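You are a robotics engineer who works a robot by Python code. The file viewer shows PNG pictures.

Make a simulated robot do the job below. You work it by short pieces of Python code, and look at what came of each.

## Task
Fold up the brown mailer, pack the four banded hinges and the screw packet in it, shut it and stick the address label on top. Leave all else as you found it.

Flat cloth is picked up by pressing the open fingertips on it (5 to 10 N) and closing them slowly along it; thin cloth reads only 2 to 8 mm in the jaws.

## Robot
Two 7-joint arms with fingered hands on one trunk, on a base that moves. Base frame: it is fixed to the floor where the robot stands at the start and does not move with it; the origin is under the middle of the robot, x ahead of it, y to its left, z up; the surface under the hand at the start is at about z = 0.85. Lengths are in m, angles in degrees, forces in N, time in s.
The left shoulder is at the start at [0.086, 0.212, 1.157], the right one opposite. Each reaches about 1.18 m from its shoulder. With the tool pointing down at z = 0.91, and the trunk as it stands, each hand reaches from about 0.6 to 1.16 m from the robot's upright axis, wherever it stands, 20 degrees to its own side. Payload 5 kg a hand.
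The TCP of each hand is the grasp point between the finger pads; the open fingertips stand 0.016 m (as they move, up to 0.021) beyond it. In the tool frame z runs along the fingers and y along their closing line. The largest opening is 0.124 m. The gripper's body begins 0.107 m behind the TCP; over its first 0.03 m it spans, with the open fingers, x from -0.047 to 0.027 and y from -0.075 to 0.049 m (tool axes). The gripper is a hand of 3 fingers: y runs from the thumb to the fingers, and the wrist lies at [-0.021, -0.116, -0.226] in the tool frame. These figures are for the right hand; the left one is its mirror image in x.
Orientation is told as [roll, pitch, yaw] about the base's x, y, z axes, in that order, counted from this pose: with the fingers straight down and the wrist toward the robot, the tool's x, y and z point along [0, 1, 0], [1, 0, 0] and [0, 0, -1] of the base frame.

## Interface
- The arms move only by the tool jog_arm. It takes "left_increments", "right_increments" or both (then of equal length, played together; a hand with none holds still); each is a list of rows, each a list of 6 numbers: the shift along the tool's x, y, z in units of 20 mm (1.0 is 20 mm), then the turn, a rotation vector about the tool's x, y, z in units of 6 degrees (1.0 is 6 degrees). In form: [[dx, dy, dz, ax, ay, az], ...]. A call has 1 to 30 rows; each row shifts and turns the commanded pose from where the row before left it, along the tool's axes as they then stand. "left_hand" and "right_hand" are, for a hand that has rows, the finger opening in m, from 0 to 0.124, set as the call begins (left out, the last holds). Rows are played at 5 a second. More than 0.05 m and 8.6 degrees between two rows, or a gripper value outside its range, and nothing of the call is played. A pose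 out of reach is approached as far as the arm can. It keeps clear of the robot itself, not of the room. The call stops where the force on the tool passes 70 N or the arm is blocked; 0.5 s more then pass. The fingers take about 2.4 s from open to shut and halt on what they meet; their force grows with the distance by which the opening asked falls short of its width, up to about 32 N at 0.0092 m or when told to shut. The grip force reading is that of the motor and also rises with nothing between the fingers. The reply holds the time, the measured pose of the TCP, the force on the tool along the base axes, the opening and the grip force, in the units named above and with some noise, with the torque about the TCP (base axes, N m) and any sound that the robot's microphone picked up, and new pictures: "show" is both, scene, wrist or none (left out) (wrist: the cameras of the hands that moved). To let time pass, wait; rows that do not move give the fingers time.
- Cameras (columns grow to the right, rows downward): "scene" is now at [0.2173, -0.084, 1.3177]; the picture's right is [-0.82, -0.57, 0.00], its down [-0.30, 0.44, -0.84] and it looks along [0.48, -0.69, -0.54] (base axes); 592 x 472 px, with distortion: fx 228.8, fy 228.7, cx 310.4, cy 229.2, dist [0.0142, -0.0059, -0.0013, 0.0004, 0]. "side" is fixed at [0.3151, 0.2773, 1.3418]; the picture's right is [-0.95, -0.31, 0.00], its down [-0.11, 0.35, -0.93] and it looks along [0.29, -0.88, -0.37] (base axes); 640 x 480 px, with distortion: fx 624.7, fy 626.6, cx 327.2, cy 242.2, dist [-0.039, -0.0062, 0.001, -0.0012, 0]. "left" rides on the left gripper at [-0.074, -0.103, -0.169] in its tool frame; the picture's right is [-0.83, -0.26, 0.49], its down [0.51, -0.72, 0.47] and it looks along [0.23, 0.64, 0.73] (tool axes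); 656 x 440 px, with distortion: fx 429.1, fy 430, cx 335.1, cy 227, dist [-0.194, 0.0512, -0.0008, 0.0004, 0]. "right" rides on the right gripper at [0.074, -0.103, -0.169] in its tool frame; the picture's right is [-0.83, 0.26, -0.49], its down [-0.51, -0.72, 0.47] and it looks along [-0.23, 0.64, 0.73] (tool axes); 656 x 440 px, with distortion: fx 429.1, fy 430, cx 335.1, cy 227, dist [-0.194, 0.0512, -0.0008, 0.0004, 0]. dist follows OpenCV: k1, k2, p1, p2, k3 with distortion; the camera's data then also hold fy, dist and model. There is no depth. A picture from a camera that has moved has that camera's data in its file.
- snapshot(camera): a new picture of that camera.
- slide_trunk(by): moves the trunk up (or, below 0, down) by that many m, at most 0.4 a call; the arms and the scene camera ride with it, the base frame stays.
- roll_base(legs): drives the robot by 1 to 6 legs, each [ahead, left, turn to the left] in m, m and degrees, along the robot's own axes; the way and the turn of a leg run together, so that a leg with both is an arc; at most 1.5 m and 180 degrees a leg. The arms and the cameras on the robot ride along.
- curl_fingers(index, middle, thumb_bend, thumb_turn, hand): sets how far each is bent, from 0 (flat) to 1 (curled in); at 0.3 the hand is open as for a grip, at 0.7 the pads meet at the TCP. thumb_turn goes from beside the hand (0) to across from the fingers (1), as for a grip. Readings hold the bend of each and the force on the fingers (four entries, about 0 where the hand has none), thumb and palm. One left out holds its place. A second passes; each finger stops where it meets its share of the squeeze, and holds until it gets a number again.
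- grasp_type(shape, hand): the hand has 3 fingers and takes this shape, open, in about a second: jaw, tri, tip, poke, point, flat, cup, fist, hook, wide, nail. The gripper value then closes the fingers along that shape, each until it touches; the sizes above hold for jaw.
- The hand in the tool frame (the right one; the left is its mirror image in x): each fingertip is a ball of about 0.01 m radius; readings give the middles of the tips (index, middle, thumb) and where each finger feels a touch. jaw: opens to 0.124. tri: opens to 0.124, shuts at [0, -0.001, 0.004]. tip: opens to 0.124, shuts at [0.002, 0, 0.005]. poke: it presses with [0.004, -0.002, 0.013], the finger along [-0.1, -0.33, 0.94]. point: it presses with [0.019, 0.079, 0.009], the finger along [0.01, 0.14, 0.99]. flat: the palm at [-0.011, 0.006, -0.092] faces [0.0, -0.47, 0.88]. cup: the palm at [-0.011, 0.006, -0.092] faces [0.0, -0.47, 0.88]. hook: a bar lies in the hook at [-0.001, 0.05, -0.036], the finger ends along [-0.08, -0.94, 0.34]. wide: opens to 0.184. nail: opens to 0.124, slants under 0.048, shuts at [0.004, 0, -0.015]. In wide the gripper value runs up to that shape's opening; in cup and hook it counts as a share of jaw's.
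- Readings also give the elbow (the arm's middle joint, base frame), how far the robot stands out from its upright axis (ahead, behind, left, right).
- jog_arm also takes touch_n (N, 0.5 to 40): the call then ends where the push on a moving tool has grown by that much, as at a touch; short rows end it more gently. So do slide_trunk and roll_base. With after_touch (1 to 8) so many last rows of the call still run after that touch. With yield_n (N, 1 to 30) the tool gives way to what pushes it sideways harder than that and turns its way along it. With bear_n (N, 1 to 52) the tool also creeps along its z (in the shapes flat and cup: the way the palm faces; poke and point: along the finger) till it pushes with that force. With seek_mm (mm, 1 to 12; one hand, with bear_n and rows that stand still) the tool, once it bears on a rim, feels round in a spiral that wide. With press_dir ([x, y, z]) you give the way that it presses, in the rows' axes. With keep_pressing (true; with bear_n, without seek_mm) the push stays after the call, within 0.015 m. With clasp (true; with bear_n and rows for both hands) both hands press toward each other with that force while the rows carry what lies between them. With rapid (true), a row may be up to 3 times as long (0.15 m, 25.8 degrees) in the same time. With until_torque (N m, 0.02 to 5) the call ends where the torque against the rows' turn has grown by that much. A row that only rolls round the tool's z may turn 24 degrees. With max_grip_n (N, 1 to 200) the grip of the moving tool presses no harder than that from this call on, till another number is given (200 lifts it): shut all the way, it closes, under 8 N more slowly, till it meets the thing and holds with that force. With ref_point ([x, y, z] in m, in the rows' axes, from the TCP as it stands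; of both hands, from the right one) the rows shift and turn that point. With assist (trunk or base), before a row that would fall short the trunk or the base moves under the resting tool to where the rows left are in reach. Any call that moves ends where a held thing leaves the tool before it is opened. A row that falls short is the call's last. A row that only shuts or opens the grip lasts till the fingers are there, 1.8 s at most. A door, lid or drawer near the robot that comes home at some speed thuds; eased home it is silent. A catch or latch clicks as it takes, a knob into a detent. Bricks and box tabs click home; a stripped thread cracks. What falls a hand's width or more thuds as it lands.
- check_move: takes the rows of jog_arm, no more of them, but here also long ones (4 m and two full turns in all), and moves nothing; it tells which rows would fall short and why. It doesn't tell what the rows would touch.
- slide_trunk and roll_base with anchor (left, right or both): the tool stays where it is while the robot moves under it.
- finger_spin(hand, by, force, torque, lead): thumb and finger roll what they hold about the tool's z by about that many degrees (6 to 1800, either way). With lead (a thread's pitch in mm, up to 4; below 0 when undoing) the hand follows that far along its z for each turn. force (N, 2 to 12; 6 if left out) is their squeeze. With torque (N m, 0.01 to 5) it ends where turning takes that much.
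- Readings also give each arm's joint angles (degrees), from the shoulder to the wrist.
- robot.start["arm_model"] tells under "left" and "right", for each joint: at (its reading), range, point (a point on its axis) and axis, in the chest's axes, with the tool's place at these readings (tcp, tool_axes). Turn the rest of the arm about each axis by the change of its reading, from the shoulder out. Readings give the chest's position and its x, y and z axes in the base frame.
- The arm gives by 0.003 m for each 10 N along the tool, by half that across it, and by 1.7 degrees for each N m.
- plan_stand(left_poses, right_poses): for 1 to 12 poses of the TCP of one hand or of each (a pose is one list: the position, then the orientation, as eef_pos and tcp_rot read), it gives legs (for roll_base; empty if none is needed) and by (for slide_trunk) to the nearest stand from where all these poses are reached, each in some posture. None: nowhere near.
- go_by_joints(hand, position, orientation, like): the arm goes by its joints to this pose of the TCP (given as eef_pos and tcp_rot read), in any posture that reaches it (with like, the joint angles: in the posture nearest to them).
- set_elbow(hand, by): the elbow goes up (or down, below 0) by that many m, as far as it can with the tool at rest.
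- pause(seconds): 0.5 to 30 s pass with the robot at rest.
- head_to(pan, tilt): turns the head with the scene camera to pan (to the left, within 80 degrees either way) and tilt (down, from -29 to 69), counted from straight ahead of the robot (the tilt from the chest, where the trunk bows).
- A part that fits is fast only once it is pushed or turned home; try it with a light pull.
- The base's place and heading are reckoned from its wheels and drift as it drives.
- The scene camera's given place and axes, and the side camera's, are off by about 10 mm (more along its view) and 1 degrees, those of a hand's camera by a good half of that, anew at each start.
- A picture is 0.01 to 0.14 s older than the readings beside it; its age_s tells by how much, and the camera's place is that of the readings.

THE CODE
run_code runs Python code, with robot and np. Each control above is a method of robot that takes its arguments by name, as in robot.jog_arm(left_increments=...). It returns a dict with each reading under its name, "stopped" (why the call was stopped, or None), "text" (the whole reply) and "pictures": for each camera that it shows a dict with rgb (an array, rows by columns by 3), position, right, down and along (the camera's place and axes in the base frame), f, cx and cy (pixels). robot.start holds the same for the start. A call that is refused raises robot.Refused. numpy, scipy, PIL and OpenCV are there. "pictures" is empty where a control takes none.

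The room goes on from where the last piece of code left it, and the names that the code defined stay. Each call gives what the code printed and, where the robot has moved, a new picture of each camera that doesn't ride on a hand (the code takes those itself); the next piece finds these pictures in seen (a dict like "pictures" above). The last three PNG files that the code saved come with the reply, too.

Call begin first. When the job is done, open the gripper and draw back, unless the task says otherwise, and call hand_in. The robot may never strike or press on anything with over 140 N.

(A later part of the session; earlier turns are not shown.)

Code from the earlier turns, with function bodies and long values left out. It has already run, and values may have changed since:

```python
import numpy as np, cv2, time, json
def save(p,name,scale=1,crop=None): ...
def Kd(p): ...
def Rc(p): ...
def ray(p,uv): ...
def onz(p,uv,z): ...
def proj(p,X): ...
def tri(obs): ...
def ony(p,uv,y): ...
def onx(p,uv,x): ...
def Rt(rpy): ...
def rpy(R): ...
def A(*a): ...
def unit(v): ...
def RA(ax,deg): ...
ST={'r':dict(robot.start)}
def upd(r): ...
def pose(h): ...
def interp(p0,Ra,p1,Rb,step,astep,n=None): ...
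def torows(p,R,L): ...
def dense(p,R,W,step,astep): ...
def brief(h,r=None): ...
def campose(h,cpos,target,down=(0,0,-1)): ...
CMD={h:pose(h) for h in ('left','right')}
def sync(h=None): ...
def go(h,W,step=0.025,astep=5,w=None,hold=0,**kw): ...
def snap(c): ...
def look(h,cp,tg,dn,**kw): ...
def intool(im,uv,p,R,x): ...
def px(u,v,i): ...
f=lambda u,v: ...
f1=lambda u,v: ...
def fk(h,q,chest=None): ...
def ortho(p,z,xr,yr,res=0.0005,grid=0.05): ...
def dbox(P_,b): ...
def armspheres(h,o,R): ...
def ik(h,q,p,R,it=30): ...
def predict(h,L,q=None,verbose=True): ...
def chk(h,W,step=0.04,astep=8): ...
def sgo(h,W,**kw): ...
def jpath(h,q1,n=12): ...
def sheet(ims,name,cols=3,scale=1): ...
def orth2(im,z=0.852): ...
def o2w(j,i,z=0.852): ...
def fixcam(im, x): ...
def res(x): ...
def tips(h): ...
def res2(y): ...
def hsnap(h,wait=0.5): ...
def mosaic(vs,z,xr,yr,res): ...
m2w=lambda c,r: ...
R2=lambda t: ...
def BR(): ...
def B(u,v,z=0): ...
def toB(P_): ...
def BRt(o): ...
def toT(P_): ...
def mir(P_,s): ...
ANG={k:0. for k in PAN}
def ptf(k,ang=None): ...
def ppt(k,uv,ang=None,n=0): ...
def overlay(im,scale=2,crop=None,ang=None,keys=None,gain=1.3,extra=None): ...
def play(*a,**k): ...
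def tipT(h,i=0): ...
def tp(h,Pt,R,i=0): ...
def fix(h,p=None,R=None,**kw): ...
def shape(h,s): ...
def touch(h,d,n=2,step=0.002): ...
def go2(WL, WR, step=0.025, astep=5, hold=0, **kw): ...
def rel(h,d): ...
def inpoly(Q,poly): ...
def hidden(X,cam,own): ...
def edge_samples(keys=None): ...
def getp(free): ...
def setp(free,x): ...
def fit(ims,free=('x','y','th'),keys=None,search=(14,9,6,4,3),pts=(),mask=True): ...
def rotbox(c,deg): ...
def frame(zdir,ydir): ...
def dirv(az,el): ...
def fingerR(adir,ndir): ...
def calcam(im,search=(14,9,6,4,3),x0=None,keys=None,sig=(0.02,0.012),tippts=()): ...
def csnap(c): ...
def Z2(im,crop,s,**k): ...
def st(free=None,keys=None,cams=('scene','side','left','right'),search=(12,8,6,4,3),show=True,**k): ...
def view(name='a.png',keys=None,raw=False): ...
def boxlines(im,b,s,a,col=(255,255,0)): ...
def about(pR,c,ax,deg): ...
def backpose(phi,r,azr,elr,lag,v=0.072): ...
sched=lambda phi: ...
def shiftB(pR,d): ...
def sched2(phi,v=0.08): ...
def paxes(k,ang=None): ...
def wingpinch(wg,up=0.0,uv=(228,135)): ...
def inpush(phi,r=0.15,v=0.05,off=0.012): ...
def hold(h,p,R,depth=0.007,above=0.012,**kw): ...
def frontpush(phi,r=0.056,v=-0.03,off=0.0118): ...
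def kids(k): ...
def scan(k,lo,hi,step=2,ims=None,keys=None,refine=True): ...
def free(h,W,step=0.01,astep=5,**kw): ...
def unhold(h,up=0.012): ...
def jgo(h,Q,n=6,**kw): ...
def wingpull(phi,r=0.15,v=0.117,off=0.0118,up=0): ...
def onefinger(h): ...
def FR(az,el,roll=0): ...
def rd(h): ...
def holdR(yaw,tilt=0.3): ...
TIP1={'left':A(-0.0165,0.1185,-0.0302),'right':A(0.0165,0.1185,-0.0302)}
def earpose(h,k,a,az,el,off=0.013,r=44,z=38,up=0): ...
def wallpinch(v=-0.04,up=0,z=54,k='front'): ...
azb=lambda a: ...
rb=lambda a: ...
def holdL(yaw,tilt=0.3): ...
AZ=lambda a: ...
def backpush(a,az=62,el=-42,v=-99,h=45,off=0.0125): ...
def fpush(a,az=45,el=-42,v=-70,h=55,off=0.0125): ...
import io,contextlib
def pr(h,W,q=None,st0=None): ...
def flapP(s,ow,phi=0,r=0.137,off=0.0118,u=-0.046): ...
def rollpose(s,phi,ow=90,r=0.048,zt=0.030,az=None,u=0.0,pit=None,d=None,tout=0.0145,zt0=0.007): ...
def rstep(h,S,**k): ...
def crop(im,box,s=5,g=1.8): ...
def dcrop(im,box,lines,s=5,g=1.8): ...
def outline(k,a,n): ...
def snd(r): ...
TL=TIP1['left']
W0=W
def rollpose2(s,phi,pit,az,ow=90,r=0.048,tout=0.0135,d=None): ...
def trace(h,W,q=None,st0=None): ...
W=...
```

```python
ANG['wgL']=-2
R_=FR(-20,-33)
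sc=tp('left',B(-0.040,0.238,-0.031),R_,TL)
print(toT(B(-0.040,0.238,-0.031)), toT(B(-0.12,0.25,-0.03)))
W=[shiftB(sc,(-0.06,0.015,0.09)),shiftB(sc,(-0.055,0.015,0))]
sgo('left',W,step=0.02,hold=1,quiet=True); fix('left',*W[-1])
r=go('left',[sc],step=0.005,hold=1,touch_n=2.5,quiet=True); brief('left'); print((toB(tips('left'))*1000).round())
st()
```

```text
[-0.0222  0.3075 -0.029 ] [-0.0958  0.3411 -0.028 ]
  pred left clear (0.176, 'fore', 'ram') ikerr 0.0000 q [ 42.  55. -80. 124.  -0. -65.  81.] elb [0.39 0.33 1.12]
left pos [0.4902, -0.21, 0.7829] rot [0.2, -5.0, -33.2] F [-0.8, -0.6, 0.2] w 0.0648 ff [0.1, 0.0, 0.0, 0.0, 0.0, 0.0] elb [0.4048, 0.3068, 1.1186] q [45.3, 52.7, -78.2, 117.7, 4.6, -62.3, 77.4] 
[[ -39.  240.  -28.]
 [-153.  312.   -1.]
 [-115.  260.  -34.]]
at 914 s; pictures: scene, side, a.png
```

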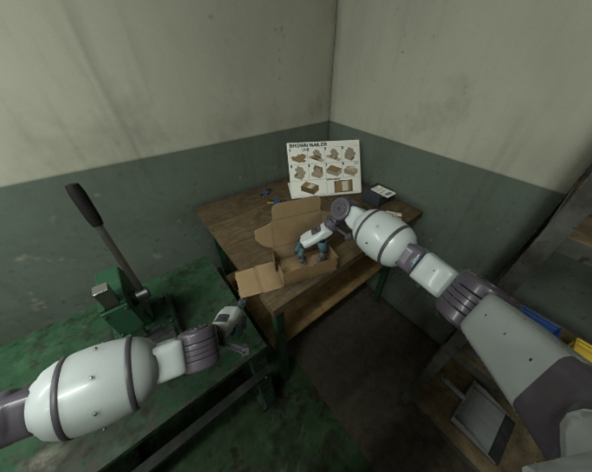

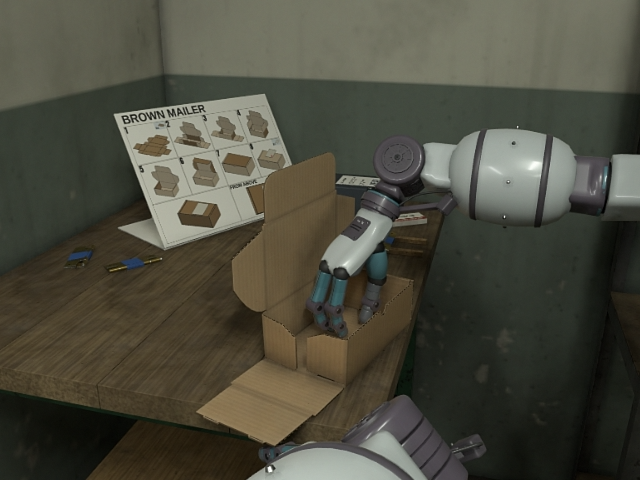

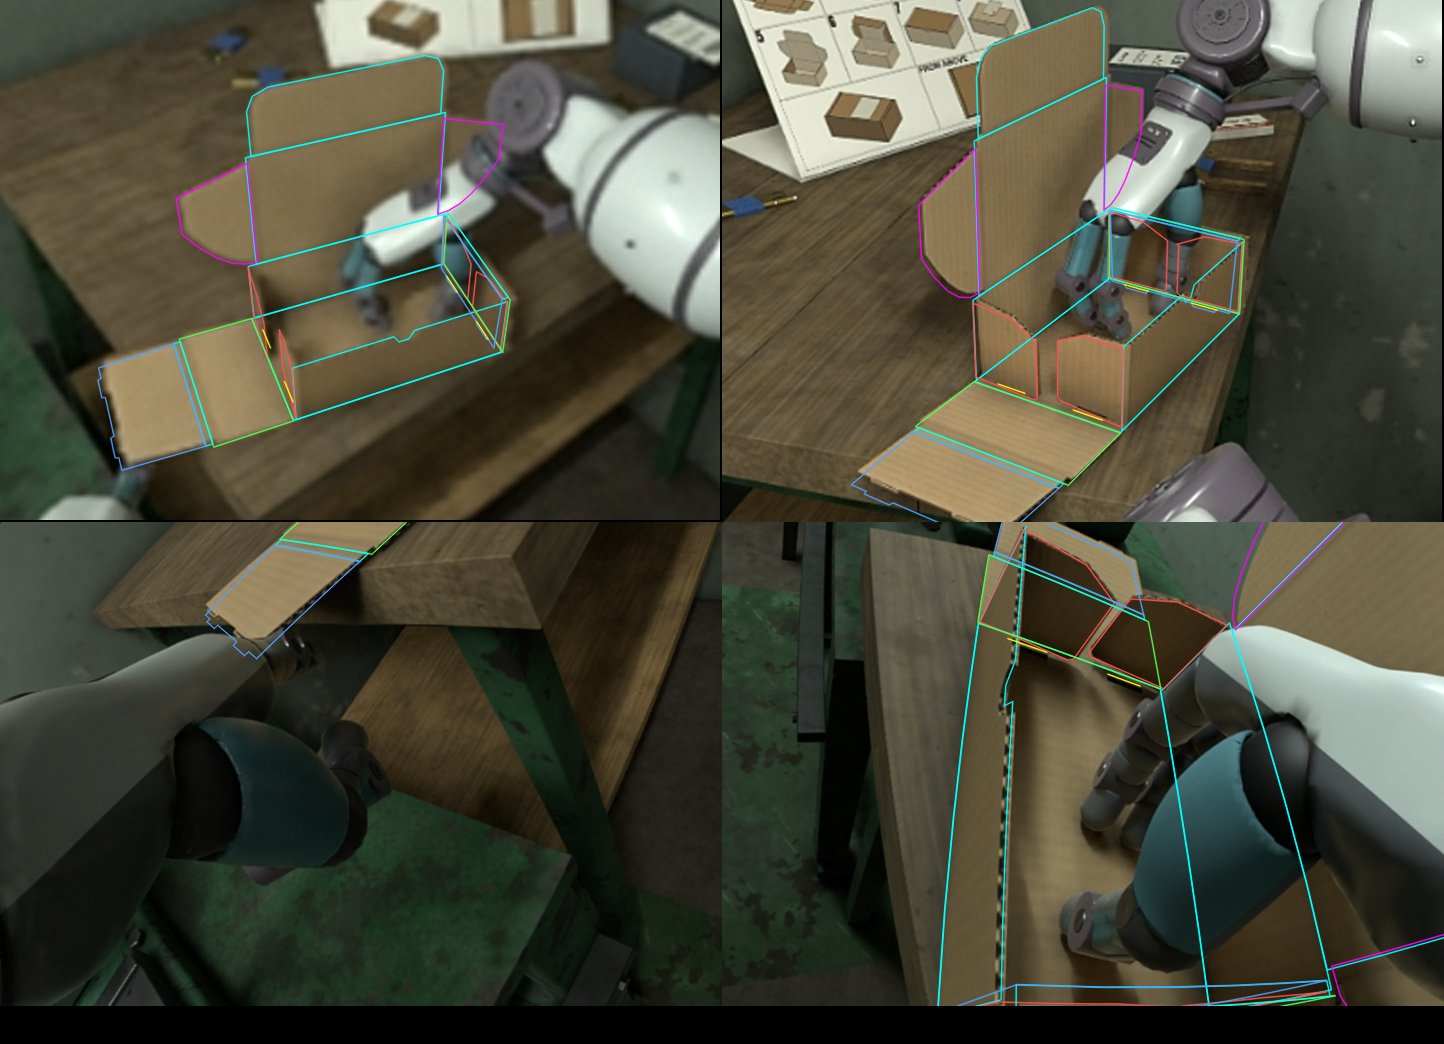

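```python
W=[tp('left',B(-0.040,0.236,z),R_,TL) for z in (-0.012,0.005,0.02)]+[tp('left',flapP(1,a,r=0.124,u=-0.038,off=0.013),FR(np.interp(a,[20,70],[-20,-10]),-33),TL) for a in (25,35,45,55,65,72)]
R_=FR(-10,-33)
W+=[tp('left',flapP(1,a,r=0.130,u=-0.034,off=0.012),R_,TL) for a in (80,90)]+[tp('left',flapP(1,90,p_,r=0.132,u=-0.030,off=0.012),R_,TL) for p_ in (12,24,36,48,60)]
print(pr('left',W))
for w_ in W:
    r=go('left',[w_],step=0.008,quiet=True); print(r['left_force'],r['left_finger forces'],r['right_force'],r['stopped'])
    if r['stopped'] or max(r['left_finger forces'])>6: break
ANG['owL']=89; ANG['stL']=28; ANG['iwL']=28
st(['owL','iwL'],['owL','stL','iwL'],search=(10,7,5,3))
```

```text
((0.132, 'upper', 'ram'), np.float64(0.0002), [57.0, 28.0, -75.0, 117.0, 13.0, -95.0, 80.0], [0.45, 0.1, 1.09])
[0.5, 0.1, 0.8] [0.4, 0.0, 0.1, 0.0, 0.0, 0.1] [-0.5, 1.3, 12.4] None
[0.0, 0.8, -1.0] [0.5, 0.0, 0.0, 0.1, 0.0, 0.0] [-0.5, 0.1, 11.7] None
[-1.0, -0.3, -1.9] [1.0, 0.0, 0.0, 0.0, 0.1, 0.0] [0.0, 0.4, 12.4] None
[0.0, 1.6, -0.7] [0.7, 0.1, 0.1, 0.0, 0.0, 0.0] [0.2, 1.3, 10.7] None
[1.0, 1.2, -0.5] [1.2, 0.0, 0.1, 0.1, 0.1, 0.0] [-0.6, -0.5, 12.0] None
[0.7, -0.1, -0.5] [0.8, 0.0, 0.0, 0.0, 0.0, 0.0] [-1.6, -0.1, 11.7] None
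[0.1, 0.1, -0.6] [0.8, 0.1, 0.0, 0.1, 0.0, 0.0] [-0.1, 1.0, 12.5] None
[-0.1, 0.2, -0.9] [0.6, 0.0, 0.0, 0.1, 0.0, 0.0] [0.2, 0.2, 10.9] None
[-0.4, -0.2, -0.7] [0.5, 0.0, 0.0, 0.0, 0.0, 0.0] [-0.1, 0.8, 11.7] None
[0.2, 0.8, 0.6] [0.6, 0.0, 0.0, 0.0, 0.0, 0.0] [0.5, -0.3, 11.3] None
[-0.3, 0.4, 1.0] [0.6, 0.0, 0.0, 0.0, 0.0, 0.1] [0.1, 0.6, 12.0] None
[-0.6, 0.6, -0.8] [0.5, 0.1, 0.1, 0.1, 0.0, 0.0] [1.4, 0.5, 12.0] None
[0.1, 1.7, -0.9] [1.2, 0.0, 0.0, 0.1, 0.0, 0.0] [0.0, 0.0, 11.9] None
[1.8, 0.9, 1.2] [1.7, 0.1, 0.1, 0.0, 0.0, 0.0] [-1.3, 0.1, 12.0] None
[0.4, 0.5, 2.2] [1.4, 0.0, 0.0, 0.0, 0.0, 0.1] [0.9, 0.1, 11.2] None
[-1.4, 0.8, 1.3] [1.5, 0.1, 0.0, 0.0, 0.0, 0.0] [-1.0, 0.2, 10.6] None
fit n 230 med 0.78 {'owL': 94.3, 'iwL': 17.0} inT [-49.4  67.7]
at 932 s; pictures: scene, side, a.png
```

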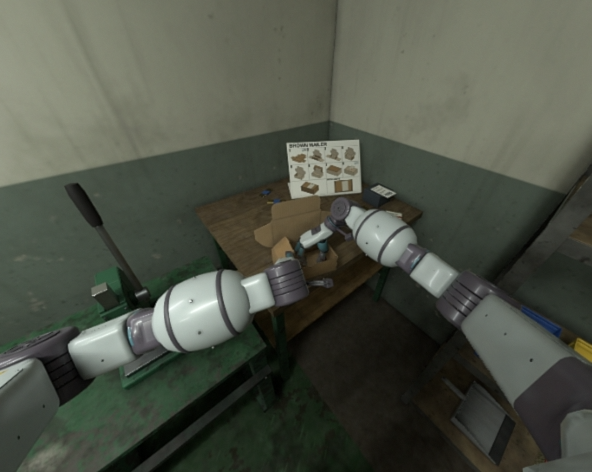

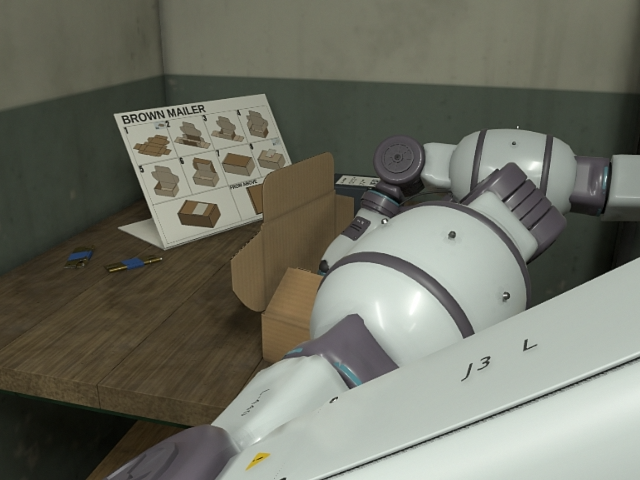

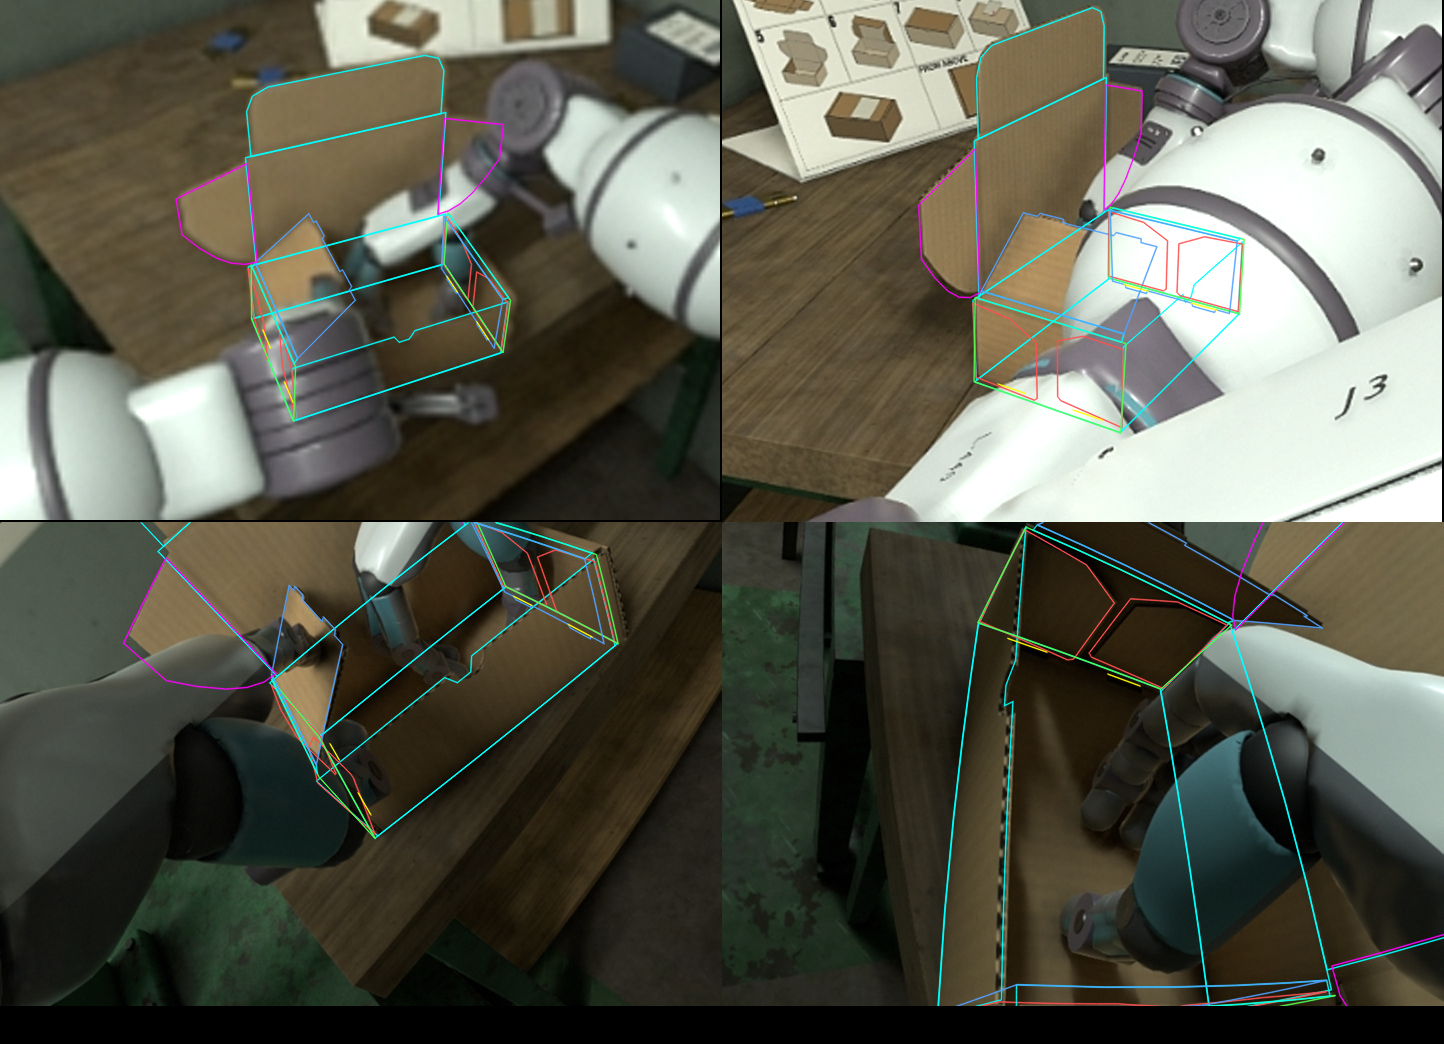

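```python
ANG['owL']=90; ANG['stL']=26; ANG['iwL']=24
fit(list(IM.values()),['x','y','th','iwL','back'],['owL','iwL','owR','front','lid','tuck','wgL','back'],search=(6,4,3)); view()
print((toB(tips('right'))*1000).round(),(toB(tips('left'))*1000).round())
```

```text
fit n 575 med 0.52 {'x': 560.8, 'y': -533.9, 'th': -13.2, 'iwL': 22.4, 'back': 88.7} inT [-51.   62.4]
[[ -0.  -4.  14.]
 [ 23. -11.  14.]
 [-12. -57.  14.]] [[ -28.   68.  121.]
 [-154.  124.  144.]
 [-108.   80.  112.]]
at 932 s; pictures: a.png
```

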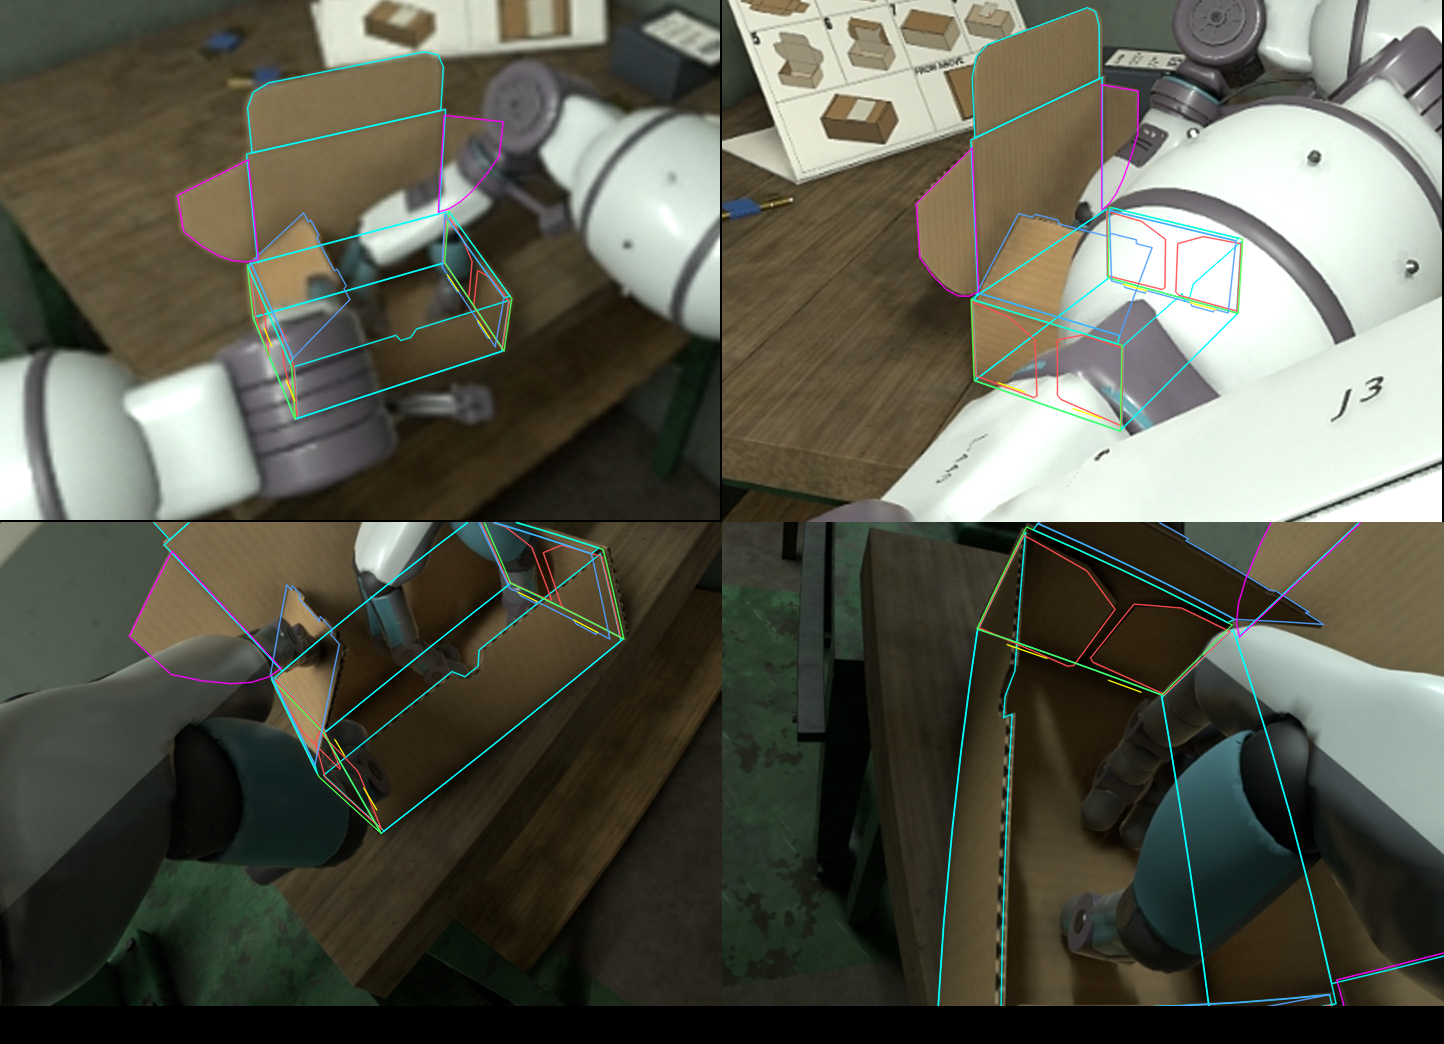

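```python
W=[tp('left',flapP(1,90,p_,r=0.132,u=-0.030,off=0.012),R_,TL) for p_ in (66,74,82,90,98,106)]
for w_ in W:
    r=go('left',[w_],step=0.006,quiet=True); print(r['left_force'],r['left_finger forces'],r['right_force'],r['right_finger forces'],r['stopped'])
    if r['stopped'] or max(r['left_finger forces'])>5: break
ANG['owL']=87; ANG['stL']=58; ANG['iwL']=45
st(['owL','iwL'],['owL','stL','iwL'],search=(10,7,5,3))
```

```text
[-0.5, 0.9, 1.9] [1.2, 0.0, 0.0, 0.0, 0.1, 0.0] [0.2, 0.4, 11.4] [7.8, 0.0, 0.0, 0.1, 3.0, 0.0] None
[1.6, 0.9, 0.3] [1.5, 0.1, 0.1, 0.0, 0.0, 0.0] [-0.7, 0.8, 11.3] [8.1, 0.0, 0.0, 0.1, 3.1, 0.1] None
[0.1, 2.5, 0.7] [1.7, 0.1, 0.1, 0.1, 0.0, 0.1] [-0.9, -1.2, 11.5] [8.4, 0.1, 0.0, 0.0, 3.1, 0.0] None
[-1.6, -0.3, 0.7] [1.6, 0.0, 0.0, 0.0, 0.0, 0.0] [-0.1, 0.5, 11.8] [7.8, 0.0, 0.0, 0.0, 3.4, 0.1] None
[0.3, -0.2, 0.4] [1.0, 0.1, 0.0, 0.1, 0.0, 0.1] [-0.1, 1.2, 11.6] [7.8, 0.0, 0.0, 0.1, 3.5, 0.0] None
[2.1, -1.1, 1.7] [1.5, 0.0, 0.0, 0.0, 0.1, 0.0] [-0.5, 0.7, 12.2] [8.3, 0.0, 0.0, 0.1, 3.4, 0.0] None
fit n 276 med 0.53 {'owL': 88.0, 'iwL': 39.9} inT [-51.   62.4]
at 938 s; pictures: scene, side, a.png
```

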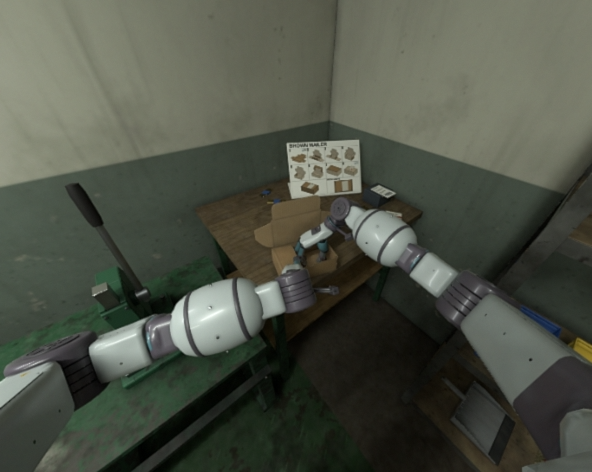

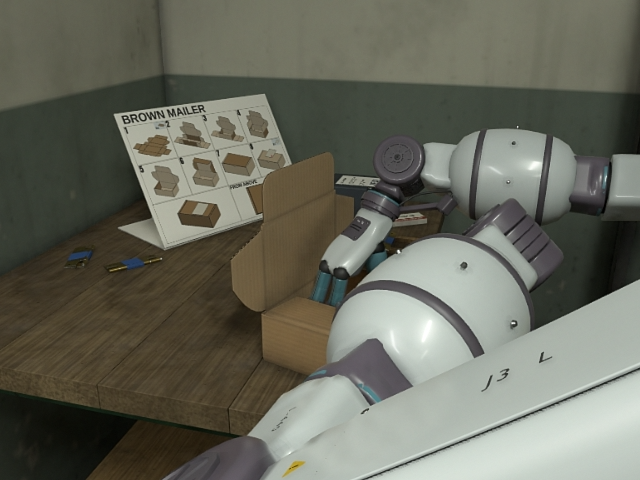

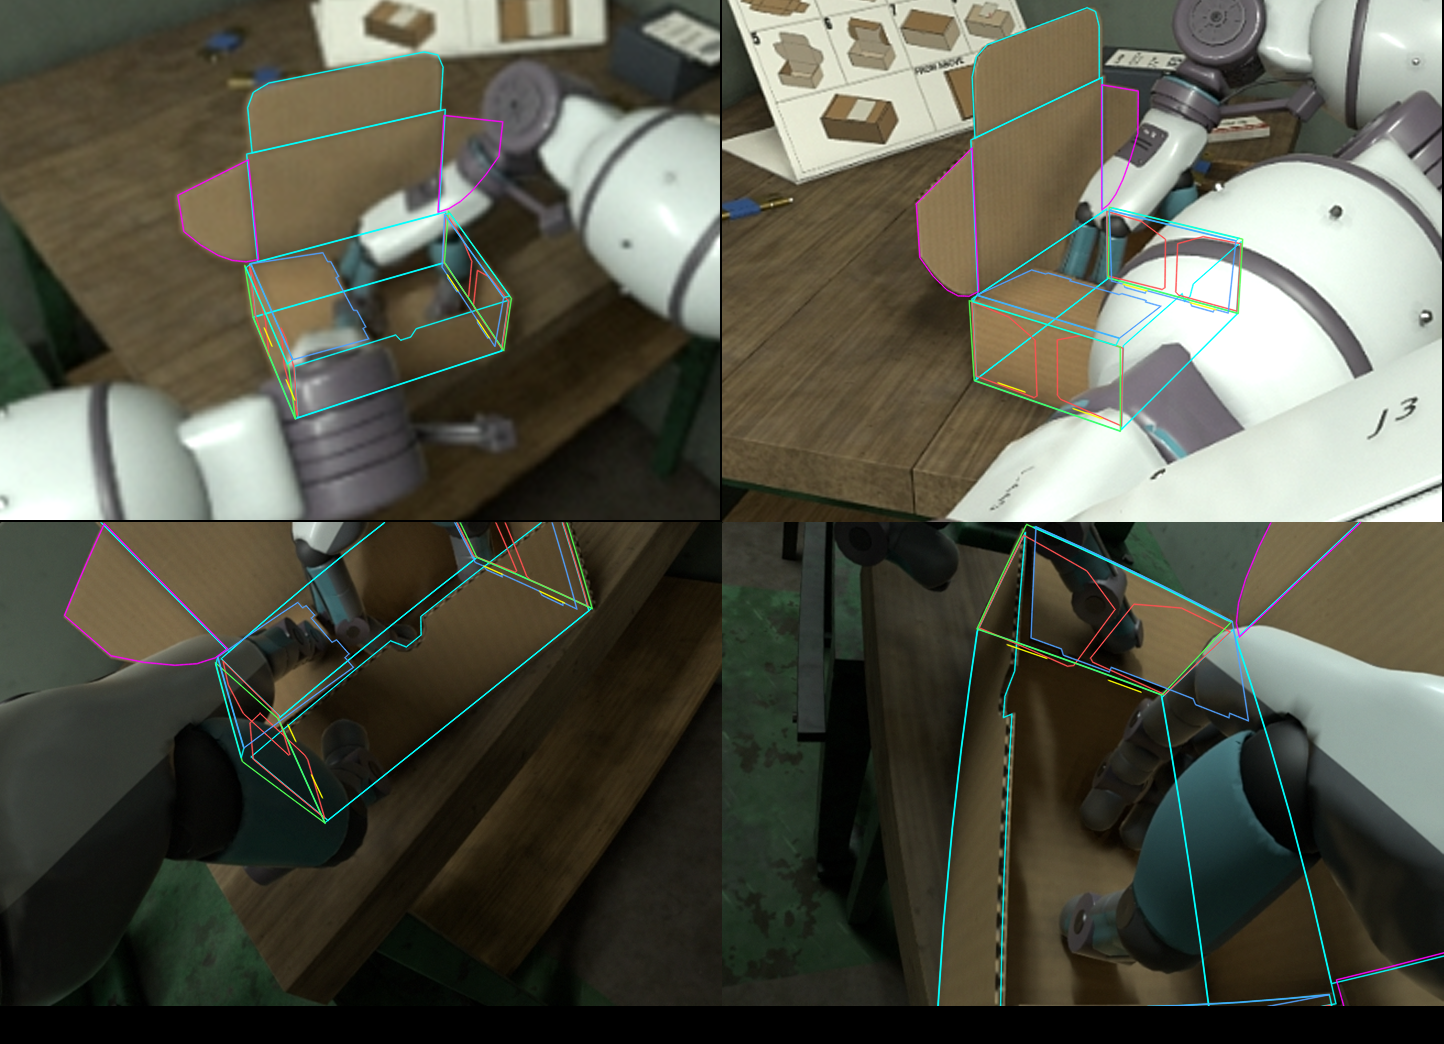

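```python
r=go('left',[tp('left',flapP(1,90,112,r=0.132,u=-0.028,off=0.012),R_,TL)],step=0.004,hold=1,quiet=True); print(r['left_force'],r['left_finger forces'])
for v,z in ((0.058,0.09),(0.07,0.115),(0.095,0.135),(0.13,0.15),(0.14,0.17)):
    r=free('left',[tp('left',B(-0.030,v,z),R_,TL)],step=0.008)
brief('right')
shape('left','jaw')
go('left',[rel('left',(0,0,0))],w=0.064,hold=5,quiet=True,max_grip_n=20)
S0=rollpose2(1,45,-20,75,ow=64,d=0.085)
W=[(B(-0.06,0.17,0.17),BRt((0,-5,-40))),shiftB(S0[0],(0,0.02,0.015))]
sgo('left',W,step=0.02,hold=1,quiet=True); fix('left',*S0[0]); brief('left')
ANG['owL']=67; ANG['stL']=36; ANG['iwL']=30
st(['owL','iwL'],['owL','stL','iwL'],search=(10,7,5,3)); print((toB(tips('left'))*1000).round())
```

```text
[-0.8, 0.2, 0.3] [0.9, 0.0, 0.0, 0.0, 0.0, 0.0]
right pos [0.5517, -0.5647, 0.8697] rot [0.0, 0.0, 56.6] F [0.4, -0.2, 11.4] w 0.0392 ff [8.2, 0.0, 0.1, 0.1, 3.2, 0.0] elb [0.0648, -0.6344, 1.1092] q [59.7, 28.6, -51.8, 68.0, 84.9, -71.9, -63.0] 
left jaw [[-0.0079, 0.0701, 0.0038], [0.0165, 0.0713, 0.0044], [0.0001, -0.0722, 0.0028]]
  pred left clear (0.054, 'fore', 'ram') ikerr 0.0001 q [ 68.  52. -75. 100.  92. -29. -26.] elb [0.48 0.26 1.21]
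left pos [0.6024, -0.3607, 0.964] rot [0.2, -20.2, -88.4] F [0.3, -0.6, -0.3] w 0.0637 ff [0.0, 0.0, 0.0, 0.0, 0.0, 0.1] elb [0.4777, 0.243, 1.1964] q [66.6, 49.2, -74.1, 98.2, 89.7, -29.0, -26.0] 
fit n 238 med 0.52 {'owL': 66.2, 'iwL': 33.7} inT [-51.   62.4]
[[  3. 137. 121.]
 [ 26. 143. 121.]
 [ -9. 215.  94.]]
at 954 s; pictures: scene, side, a.png
```

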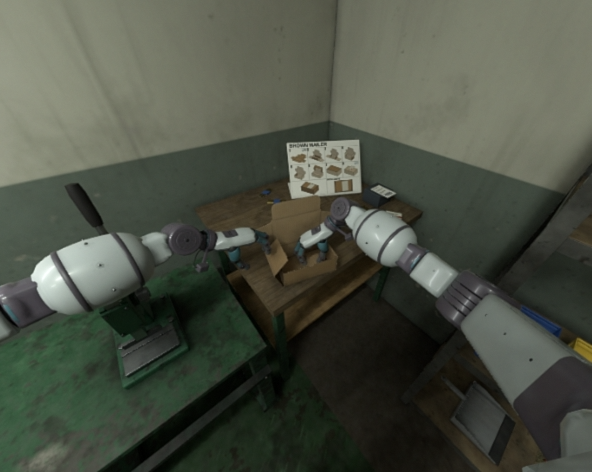

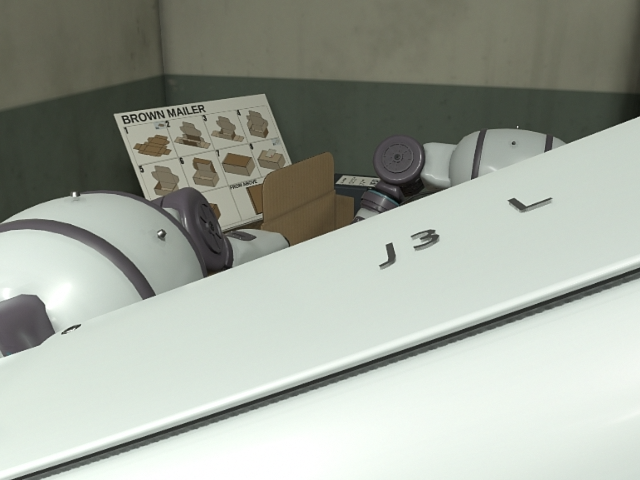

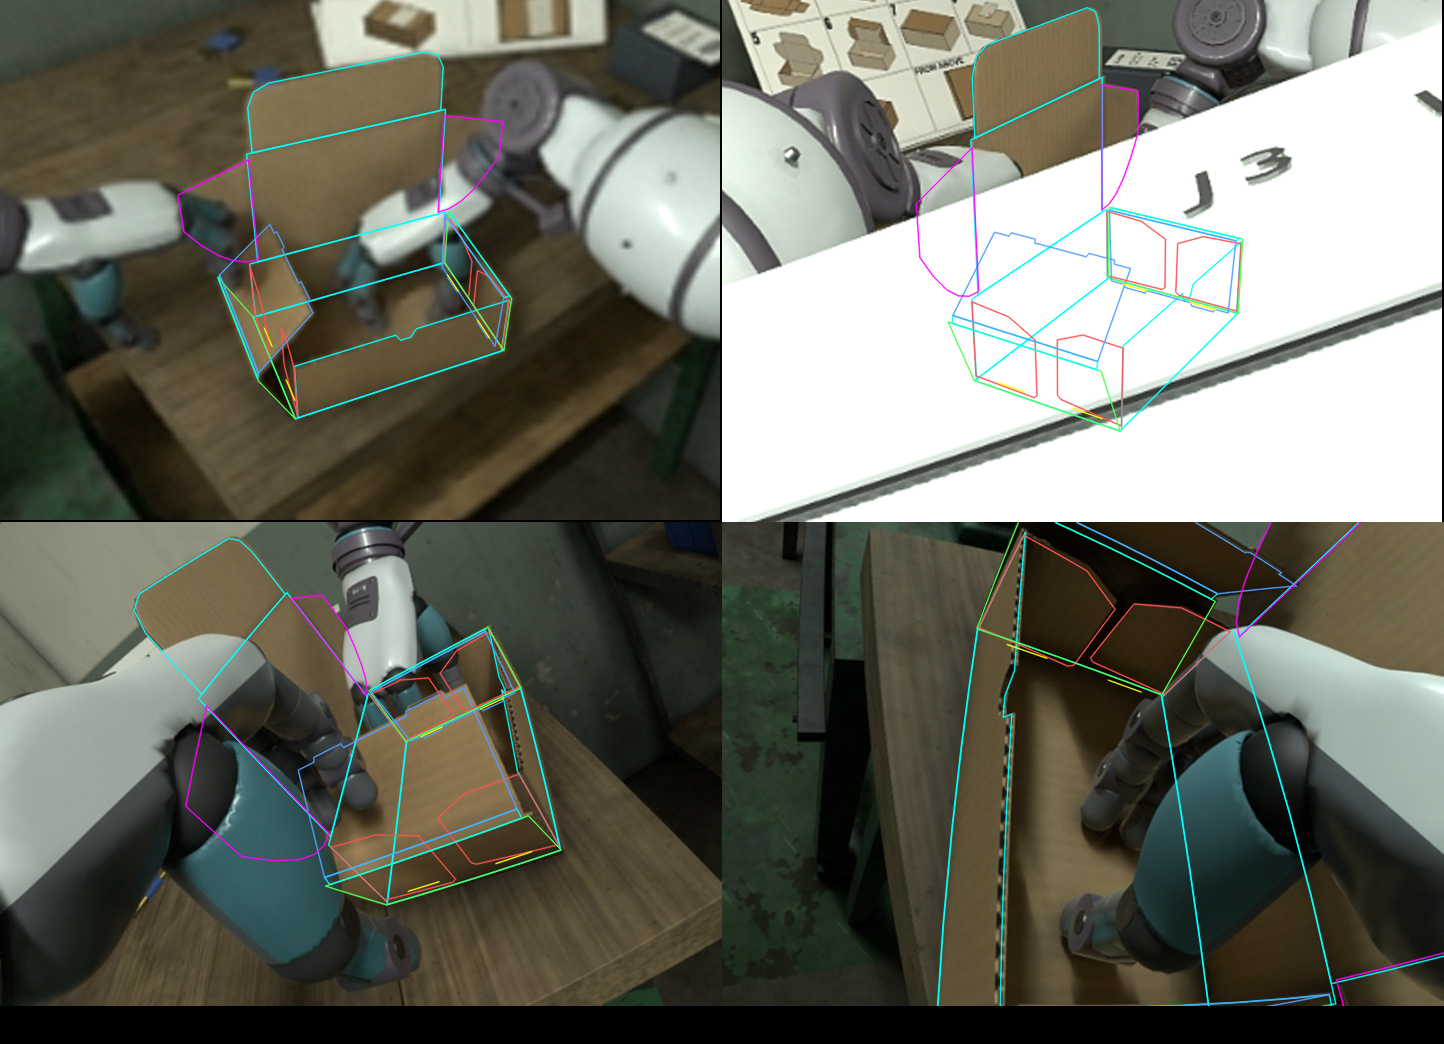

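```python
SS=[(rollpose2(1,ph,-20,76,ow=ow,d=0.085)[0],0.064) for ph,ow in ((66,68),(72,78),(80,86))]
SS+=[rollpose2(1,ph,pit,np.interp(ph,[90,150],[77,86]),r=0.05) for ph,pit in ((95,-20),(108,-18),(121,-14),(135,-9),(147,-4),(158,1),(165,4))]
print(pr('left',[S[0] for S in SS]))
for S in SS:
    r=rstep('left',S,max_grip_n=24)
    if r['stopped']:
        print(r['stopped']); break
    if max(r['left_finger forces'])>10: break
ANG['owL']=90; ANG['stL']=85; ANG['iwL']=75
st(['iwL'],['owL','stL','iwL'],search=(8,5,3))
```

```text
((0.057, 'fore', 'ram'), np.float64(0.0), [76.0, 30.0, -85.0, 81.0, 85.0, -50.0, -25.0], [0.51, 0.08, 1.21])
w 0.064/0.064 [-0.4, -0.1, 1.1] [0.1, 0.0, 0.0, 0.0, 0.0, 0.1] oth [-0.2, -0.6, 10.6] [[1.0, 109.0, 118.0], [-10.0, 188.0, 90.0]] None []
w 0.064/0.064 [0.0, 0.7, 0.0] [0.3, 0.0, 0.1, 0.0, 0.0, 0.0] oth [0.4, 0.8, 11.6] [[1.0, 86.0, 111.0], [-10.0, 164.0, 84.0]] None []
w 0.064/0.064 [0.5, -0.5, 0.5] [0.6, 0.0, 0.0, 0.0, 0.0, 0.1] oth [0.7, 0.7, 13.0] [[2.0, 67.0, 100.0], [-9.0, 146.0, 73.0]] None []
w 0.052/0.053 [0.0, -0.2, 0.9] [0.0, 0.7, 0.1, 0.0, 0.1, 0.1] oth [-0.1, 0.7, 12.2] [[-0.0, 55.0, 86.0], [-6.0, 124.0, 63.0]] None []
w 0.052/0.052 [-1.6, -0.3, 0.2] [0.0, 1.1, 0.0, 0.1, 0.1, 0.0] oth [-0.8, -0.2, 13.2] [[-2.0, 54.0, 74.0], [-6.0, 123.0, 53.0]] None []
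w 0.049/0.050 [0.9, 0.9, 2.0] [0.0, 1.4, 0.1, 0.0, 0.0, 0.1] oth [0.3, 0.4, 11.3] [[-4.0, 55.0, 63.0], [-5.0, 123.0, 48.0]] None []
w 0.043/0.042 [-1.1, 0.5, 2.0] [1.1, 1.2, 0.0, 0.0, 2.8, 0.0] oth [-0.6, 0.2, 12.0] [[-5.0, 63.0, 51.0], [-4.0, 121.0, 44.0]] None []
w 0.036/0.035 [0.1, 3.5, 4.0] [1.9, 0.5, 0.0, 0.0, 6.1, 0.0] oth [0.5, -0.1, 11.9] [[-4.0, 71.0, 41.0], [-1.0, 120.0, 39.0]] None []
w 0.028/0.027 [0.1, 4.6, 5.7] [2.2, 0.2, 0.1, 0.1, 6.5, 0.0] oth [0.7, -0.6, 11.3] [[-7.0, 81.0, 35.0], [-0.0, 119.0, 39.0]] None []
w 0.023/0.026 [0.0, 0.8, 4.8] [8.7, 2.9, 0.0, 0.1, 12.3, 0.1] oth [0.8, 0.6, 12.3] [[-6.0, 81.0, 33.0], [-0.0, 118.0, 38.0]] None []
fit n 189 med 1.00 {'iwL': 76.2} inT [-51.   62.4]
at 965 s; pictures: scene, side, a.png
```

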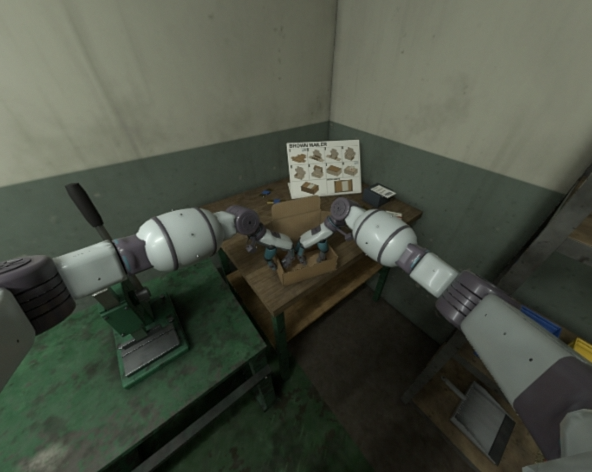

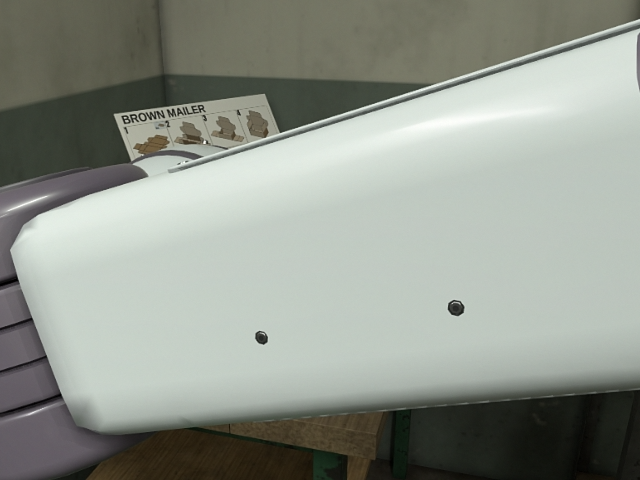

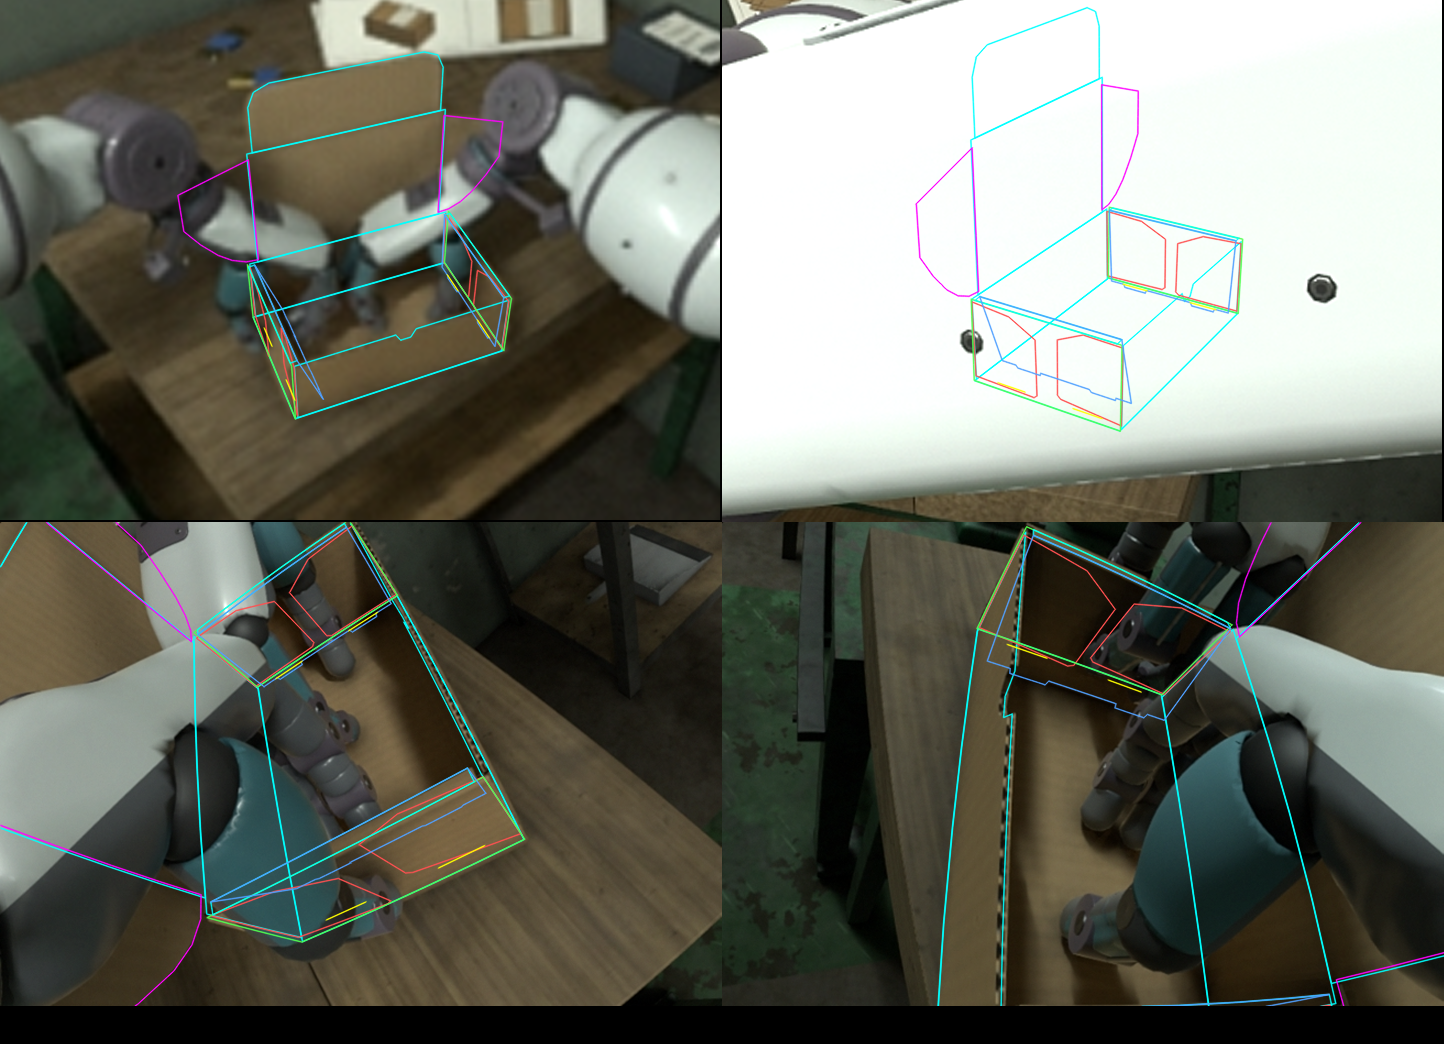

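```python
c0=toB(CMD['left'][0]); print(c0, toB(pose('left')[0]))
def rl(h,c,pit,az,**k):
    r=go(h,[(B(*c),BRt((0,pit,az)))],step=0.002,astep=2,hold=2,quiet=True,**k); o='left' if h=='right' else 'right'
    print(pit,r[h+'_grip_width'],r[h+'_force'],r[h+'_finger forces'],r[o+'_force'],(toB(tips(h))[[0,2]]*1000).round().tolist(),r['stopped'],snd(r)); return r
r=rl('left',c0+A(0,0.001,0.001),4,-88,w=0.005,max_grip_n=200)
for pit,dv,dz in ((0,0.002,0.002),(-4,0.003,0.003),(-8,0.005,0.0035),(-11,0.006,0.004)):
    r=rl('left',c0+A(0,dv,dz),pit,-88)
    if r['stopped']: break
st(show=False); sheet([dcrop(IM['right'],(240,90,420,200),[],4,3.5),IM['left'],IM['right']],'a.png',2)
```

```text
[0.     0.0986 0.0355] [0.0005 0.0987 0.0383]
4 0.0176 [1.0, 6.3, 1.6] [12.9, 3.5, 0.0, 0.1, 22.9, 0.0] [0.3, -1.7, 11.9] [[-6.0, 92.0, 33.0], [1.0, 117.0, 37.0]] None []
0 0.0126 [-0.2, 3.7, 1.4] [12.1, 5.7, 0.0, 0.1, 21.2, 0.1] [0.2, -0.8, 10.5] [[-7.0, 90.0, 34.0], [-2.0, 114.0, 36.0]] None []
-4 0.0131 [1.6, 3.5, 0.1] [11.7, 5.2, 0.0, 0.1, 20.2, 0.0] [-0.2, -1.2, 11.5] [[-8.0, 90.0, 34.0], [-0.0, 114.0, 34.0]] None []
-8 0.0112 [-0.8, 0.1, -0.1] [12.2, 6.7, 0.0, 0.0, 19.4, 0.0] [0.4, -0.1, 11.5] [[-7.0, 92.0, 36.0], [0.0, 115.0, 34.0]] None []
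-11 0.0107 [-1.2, -2.0, -0.7] [9.9, 7.4, 0.0, 0.0, 14.6, 0.0] [-0.5, -0.6, 12.3] [[-8.0, 91.0, 36.0], [-1.0, 115.0, 34.0]] None []
at 971 s; pictures: scene, side, a.png
```

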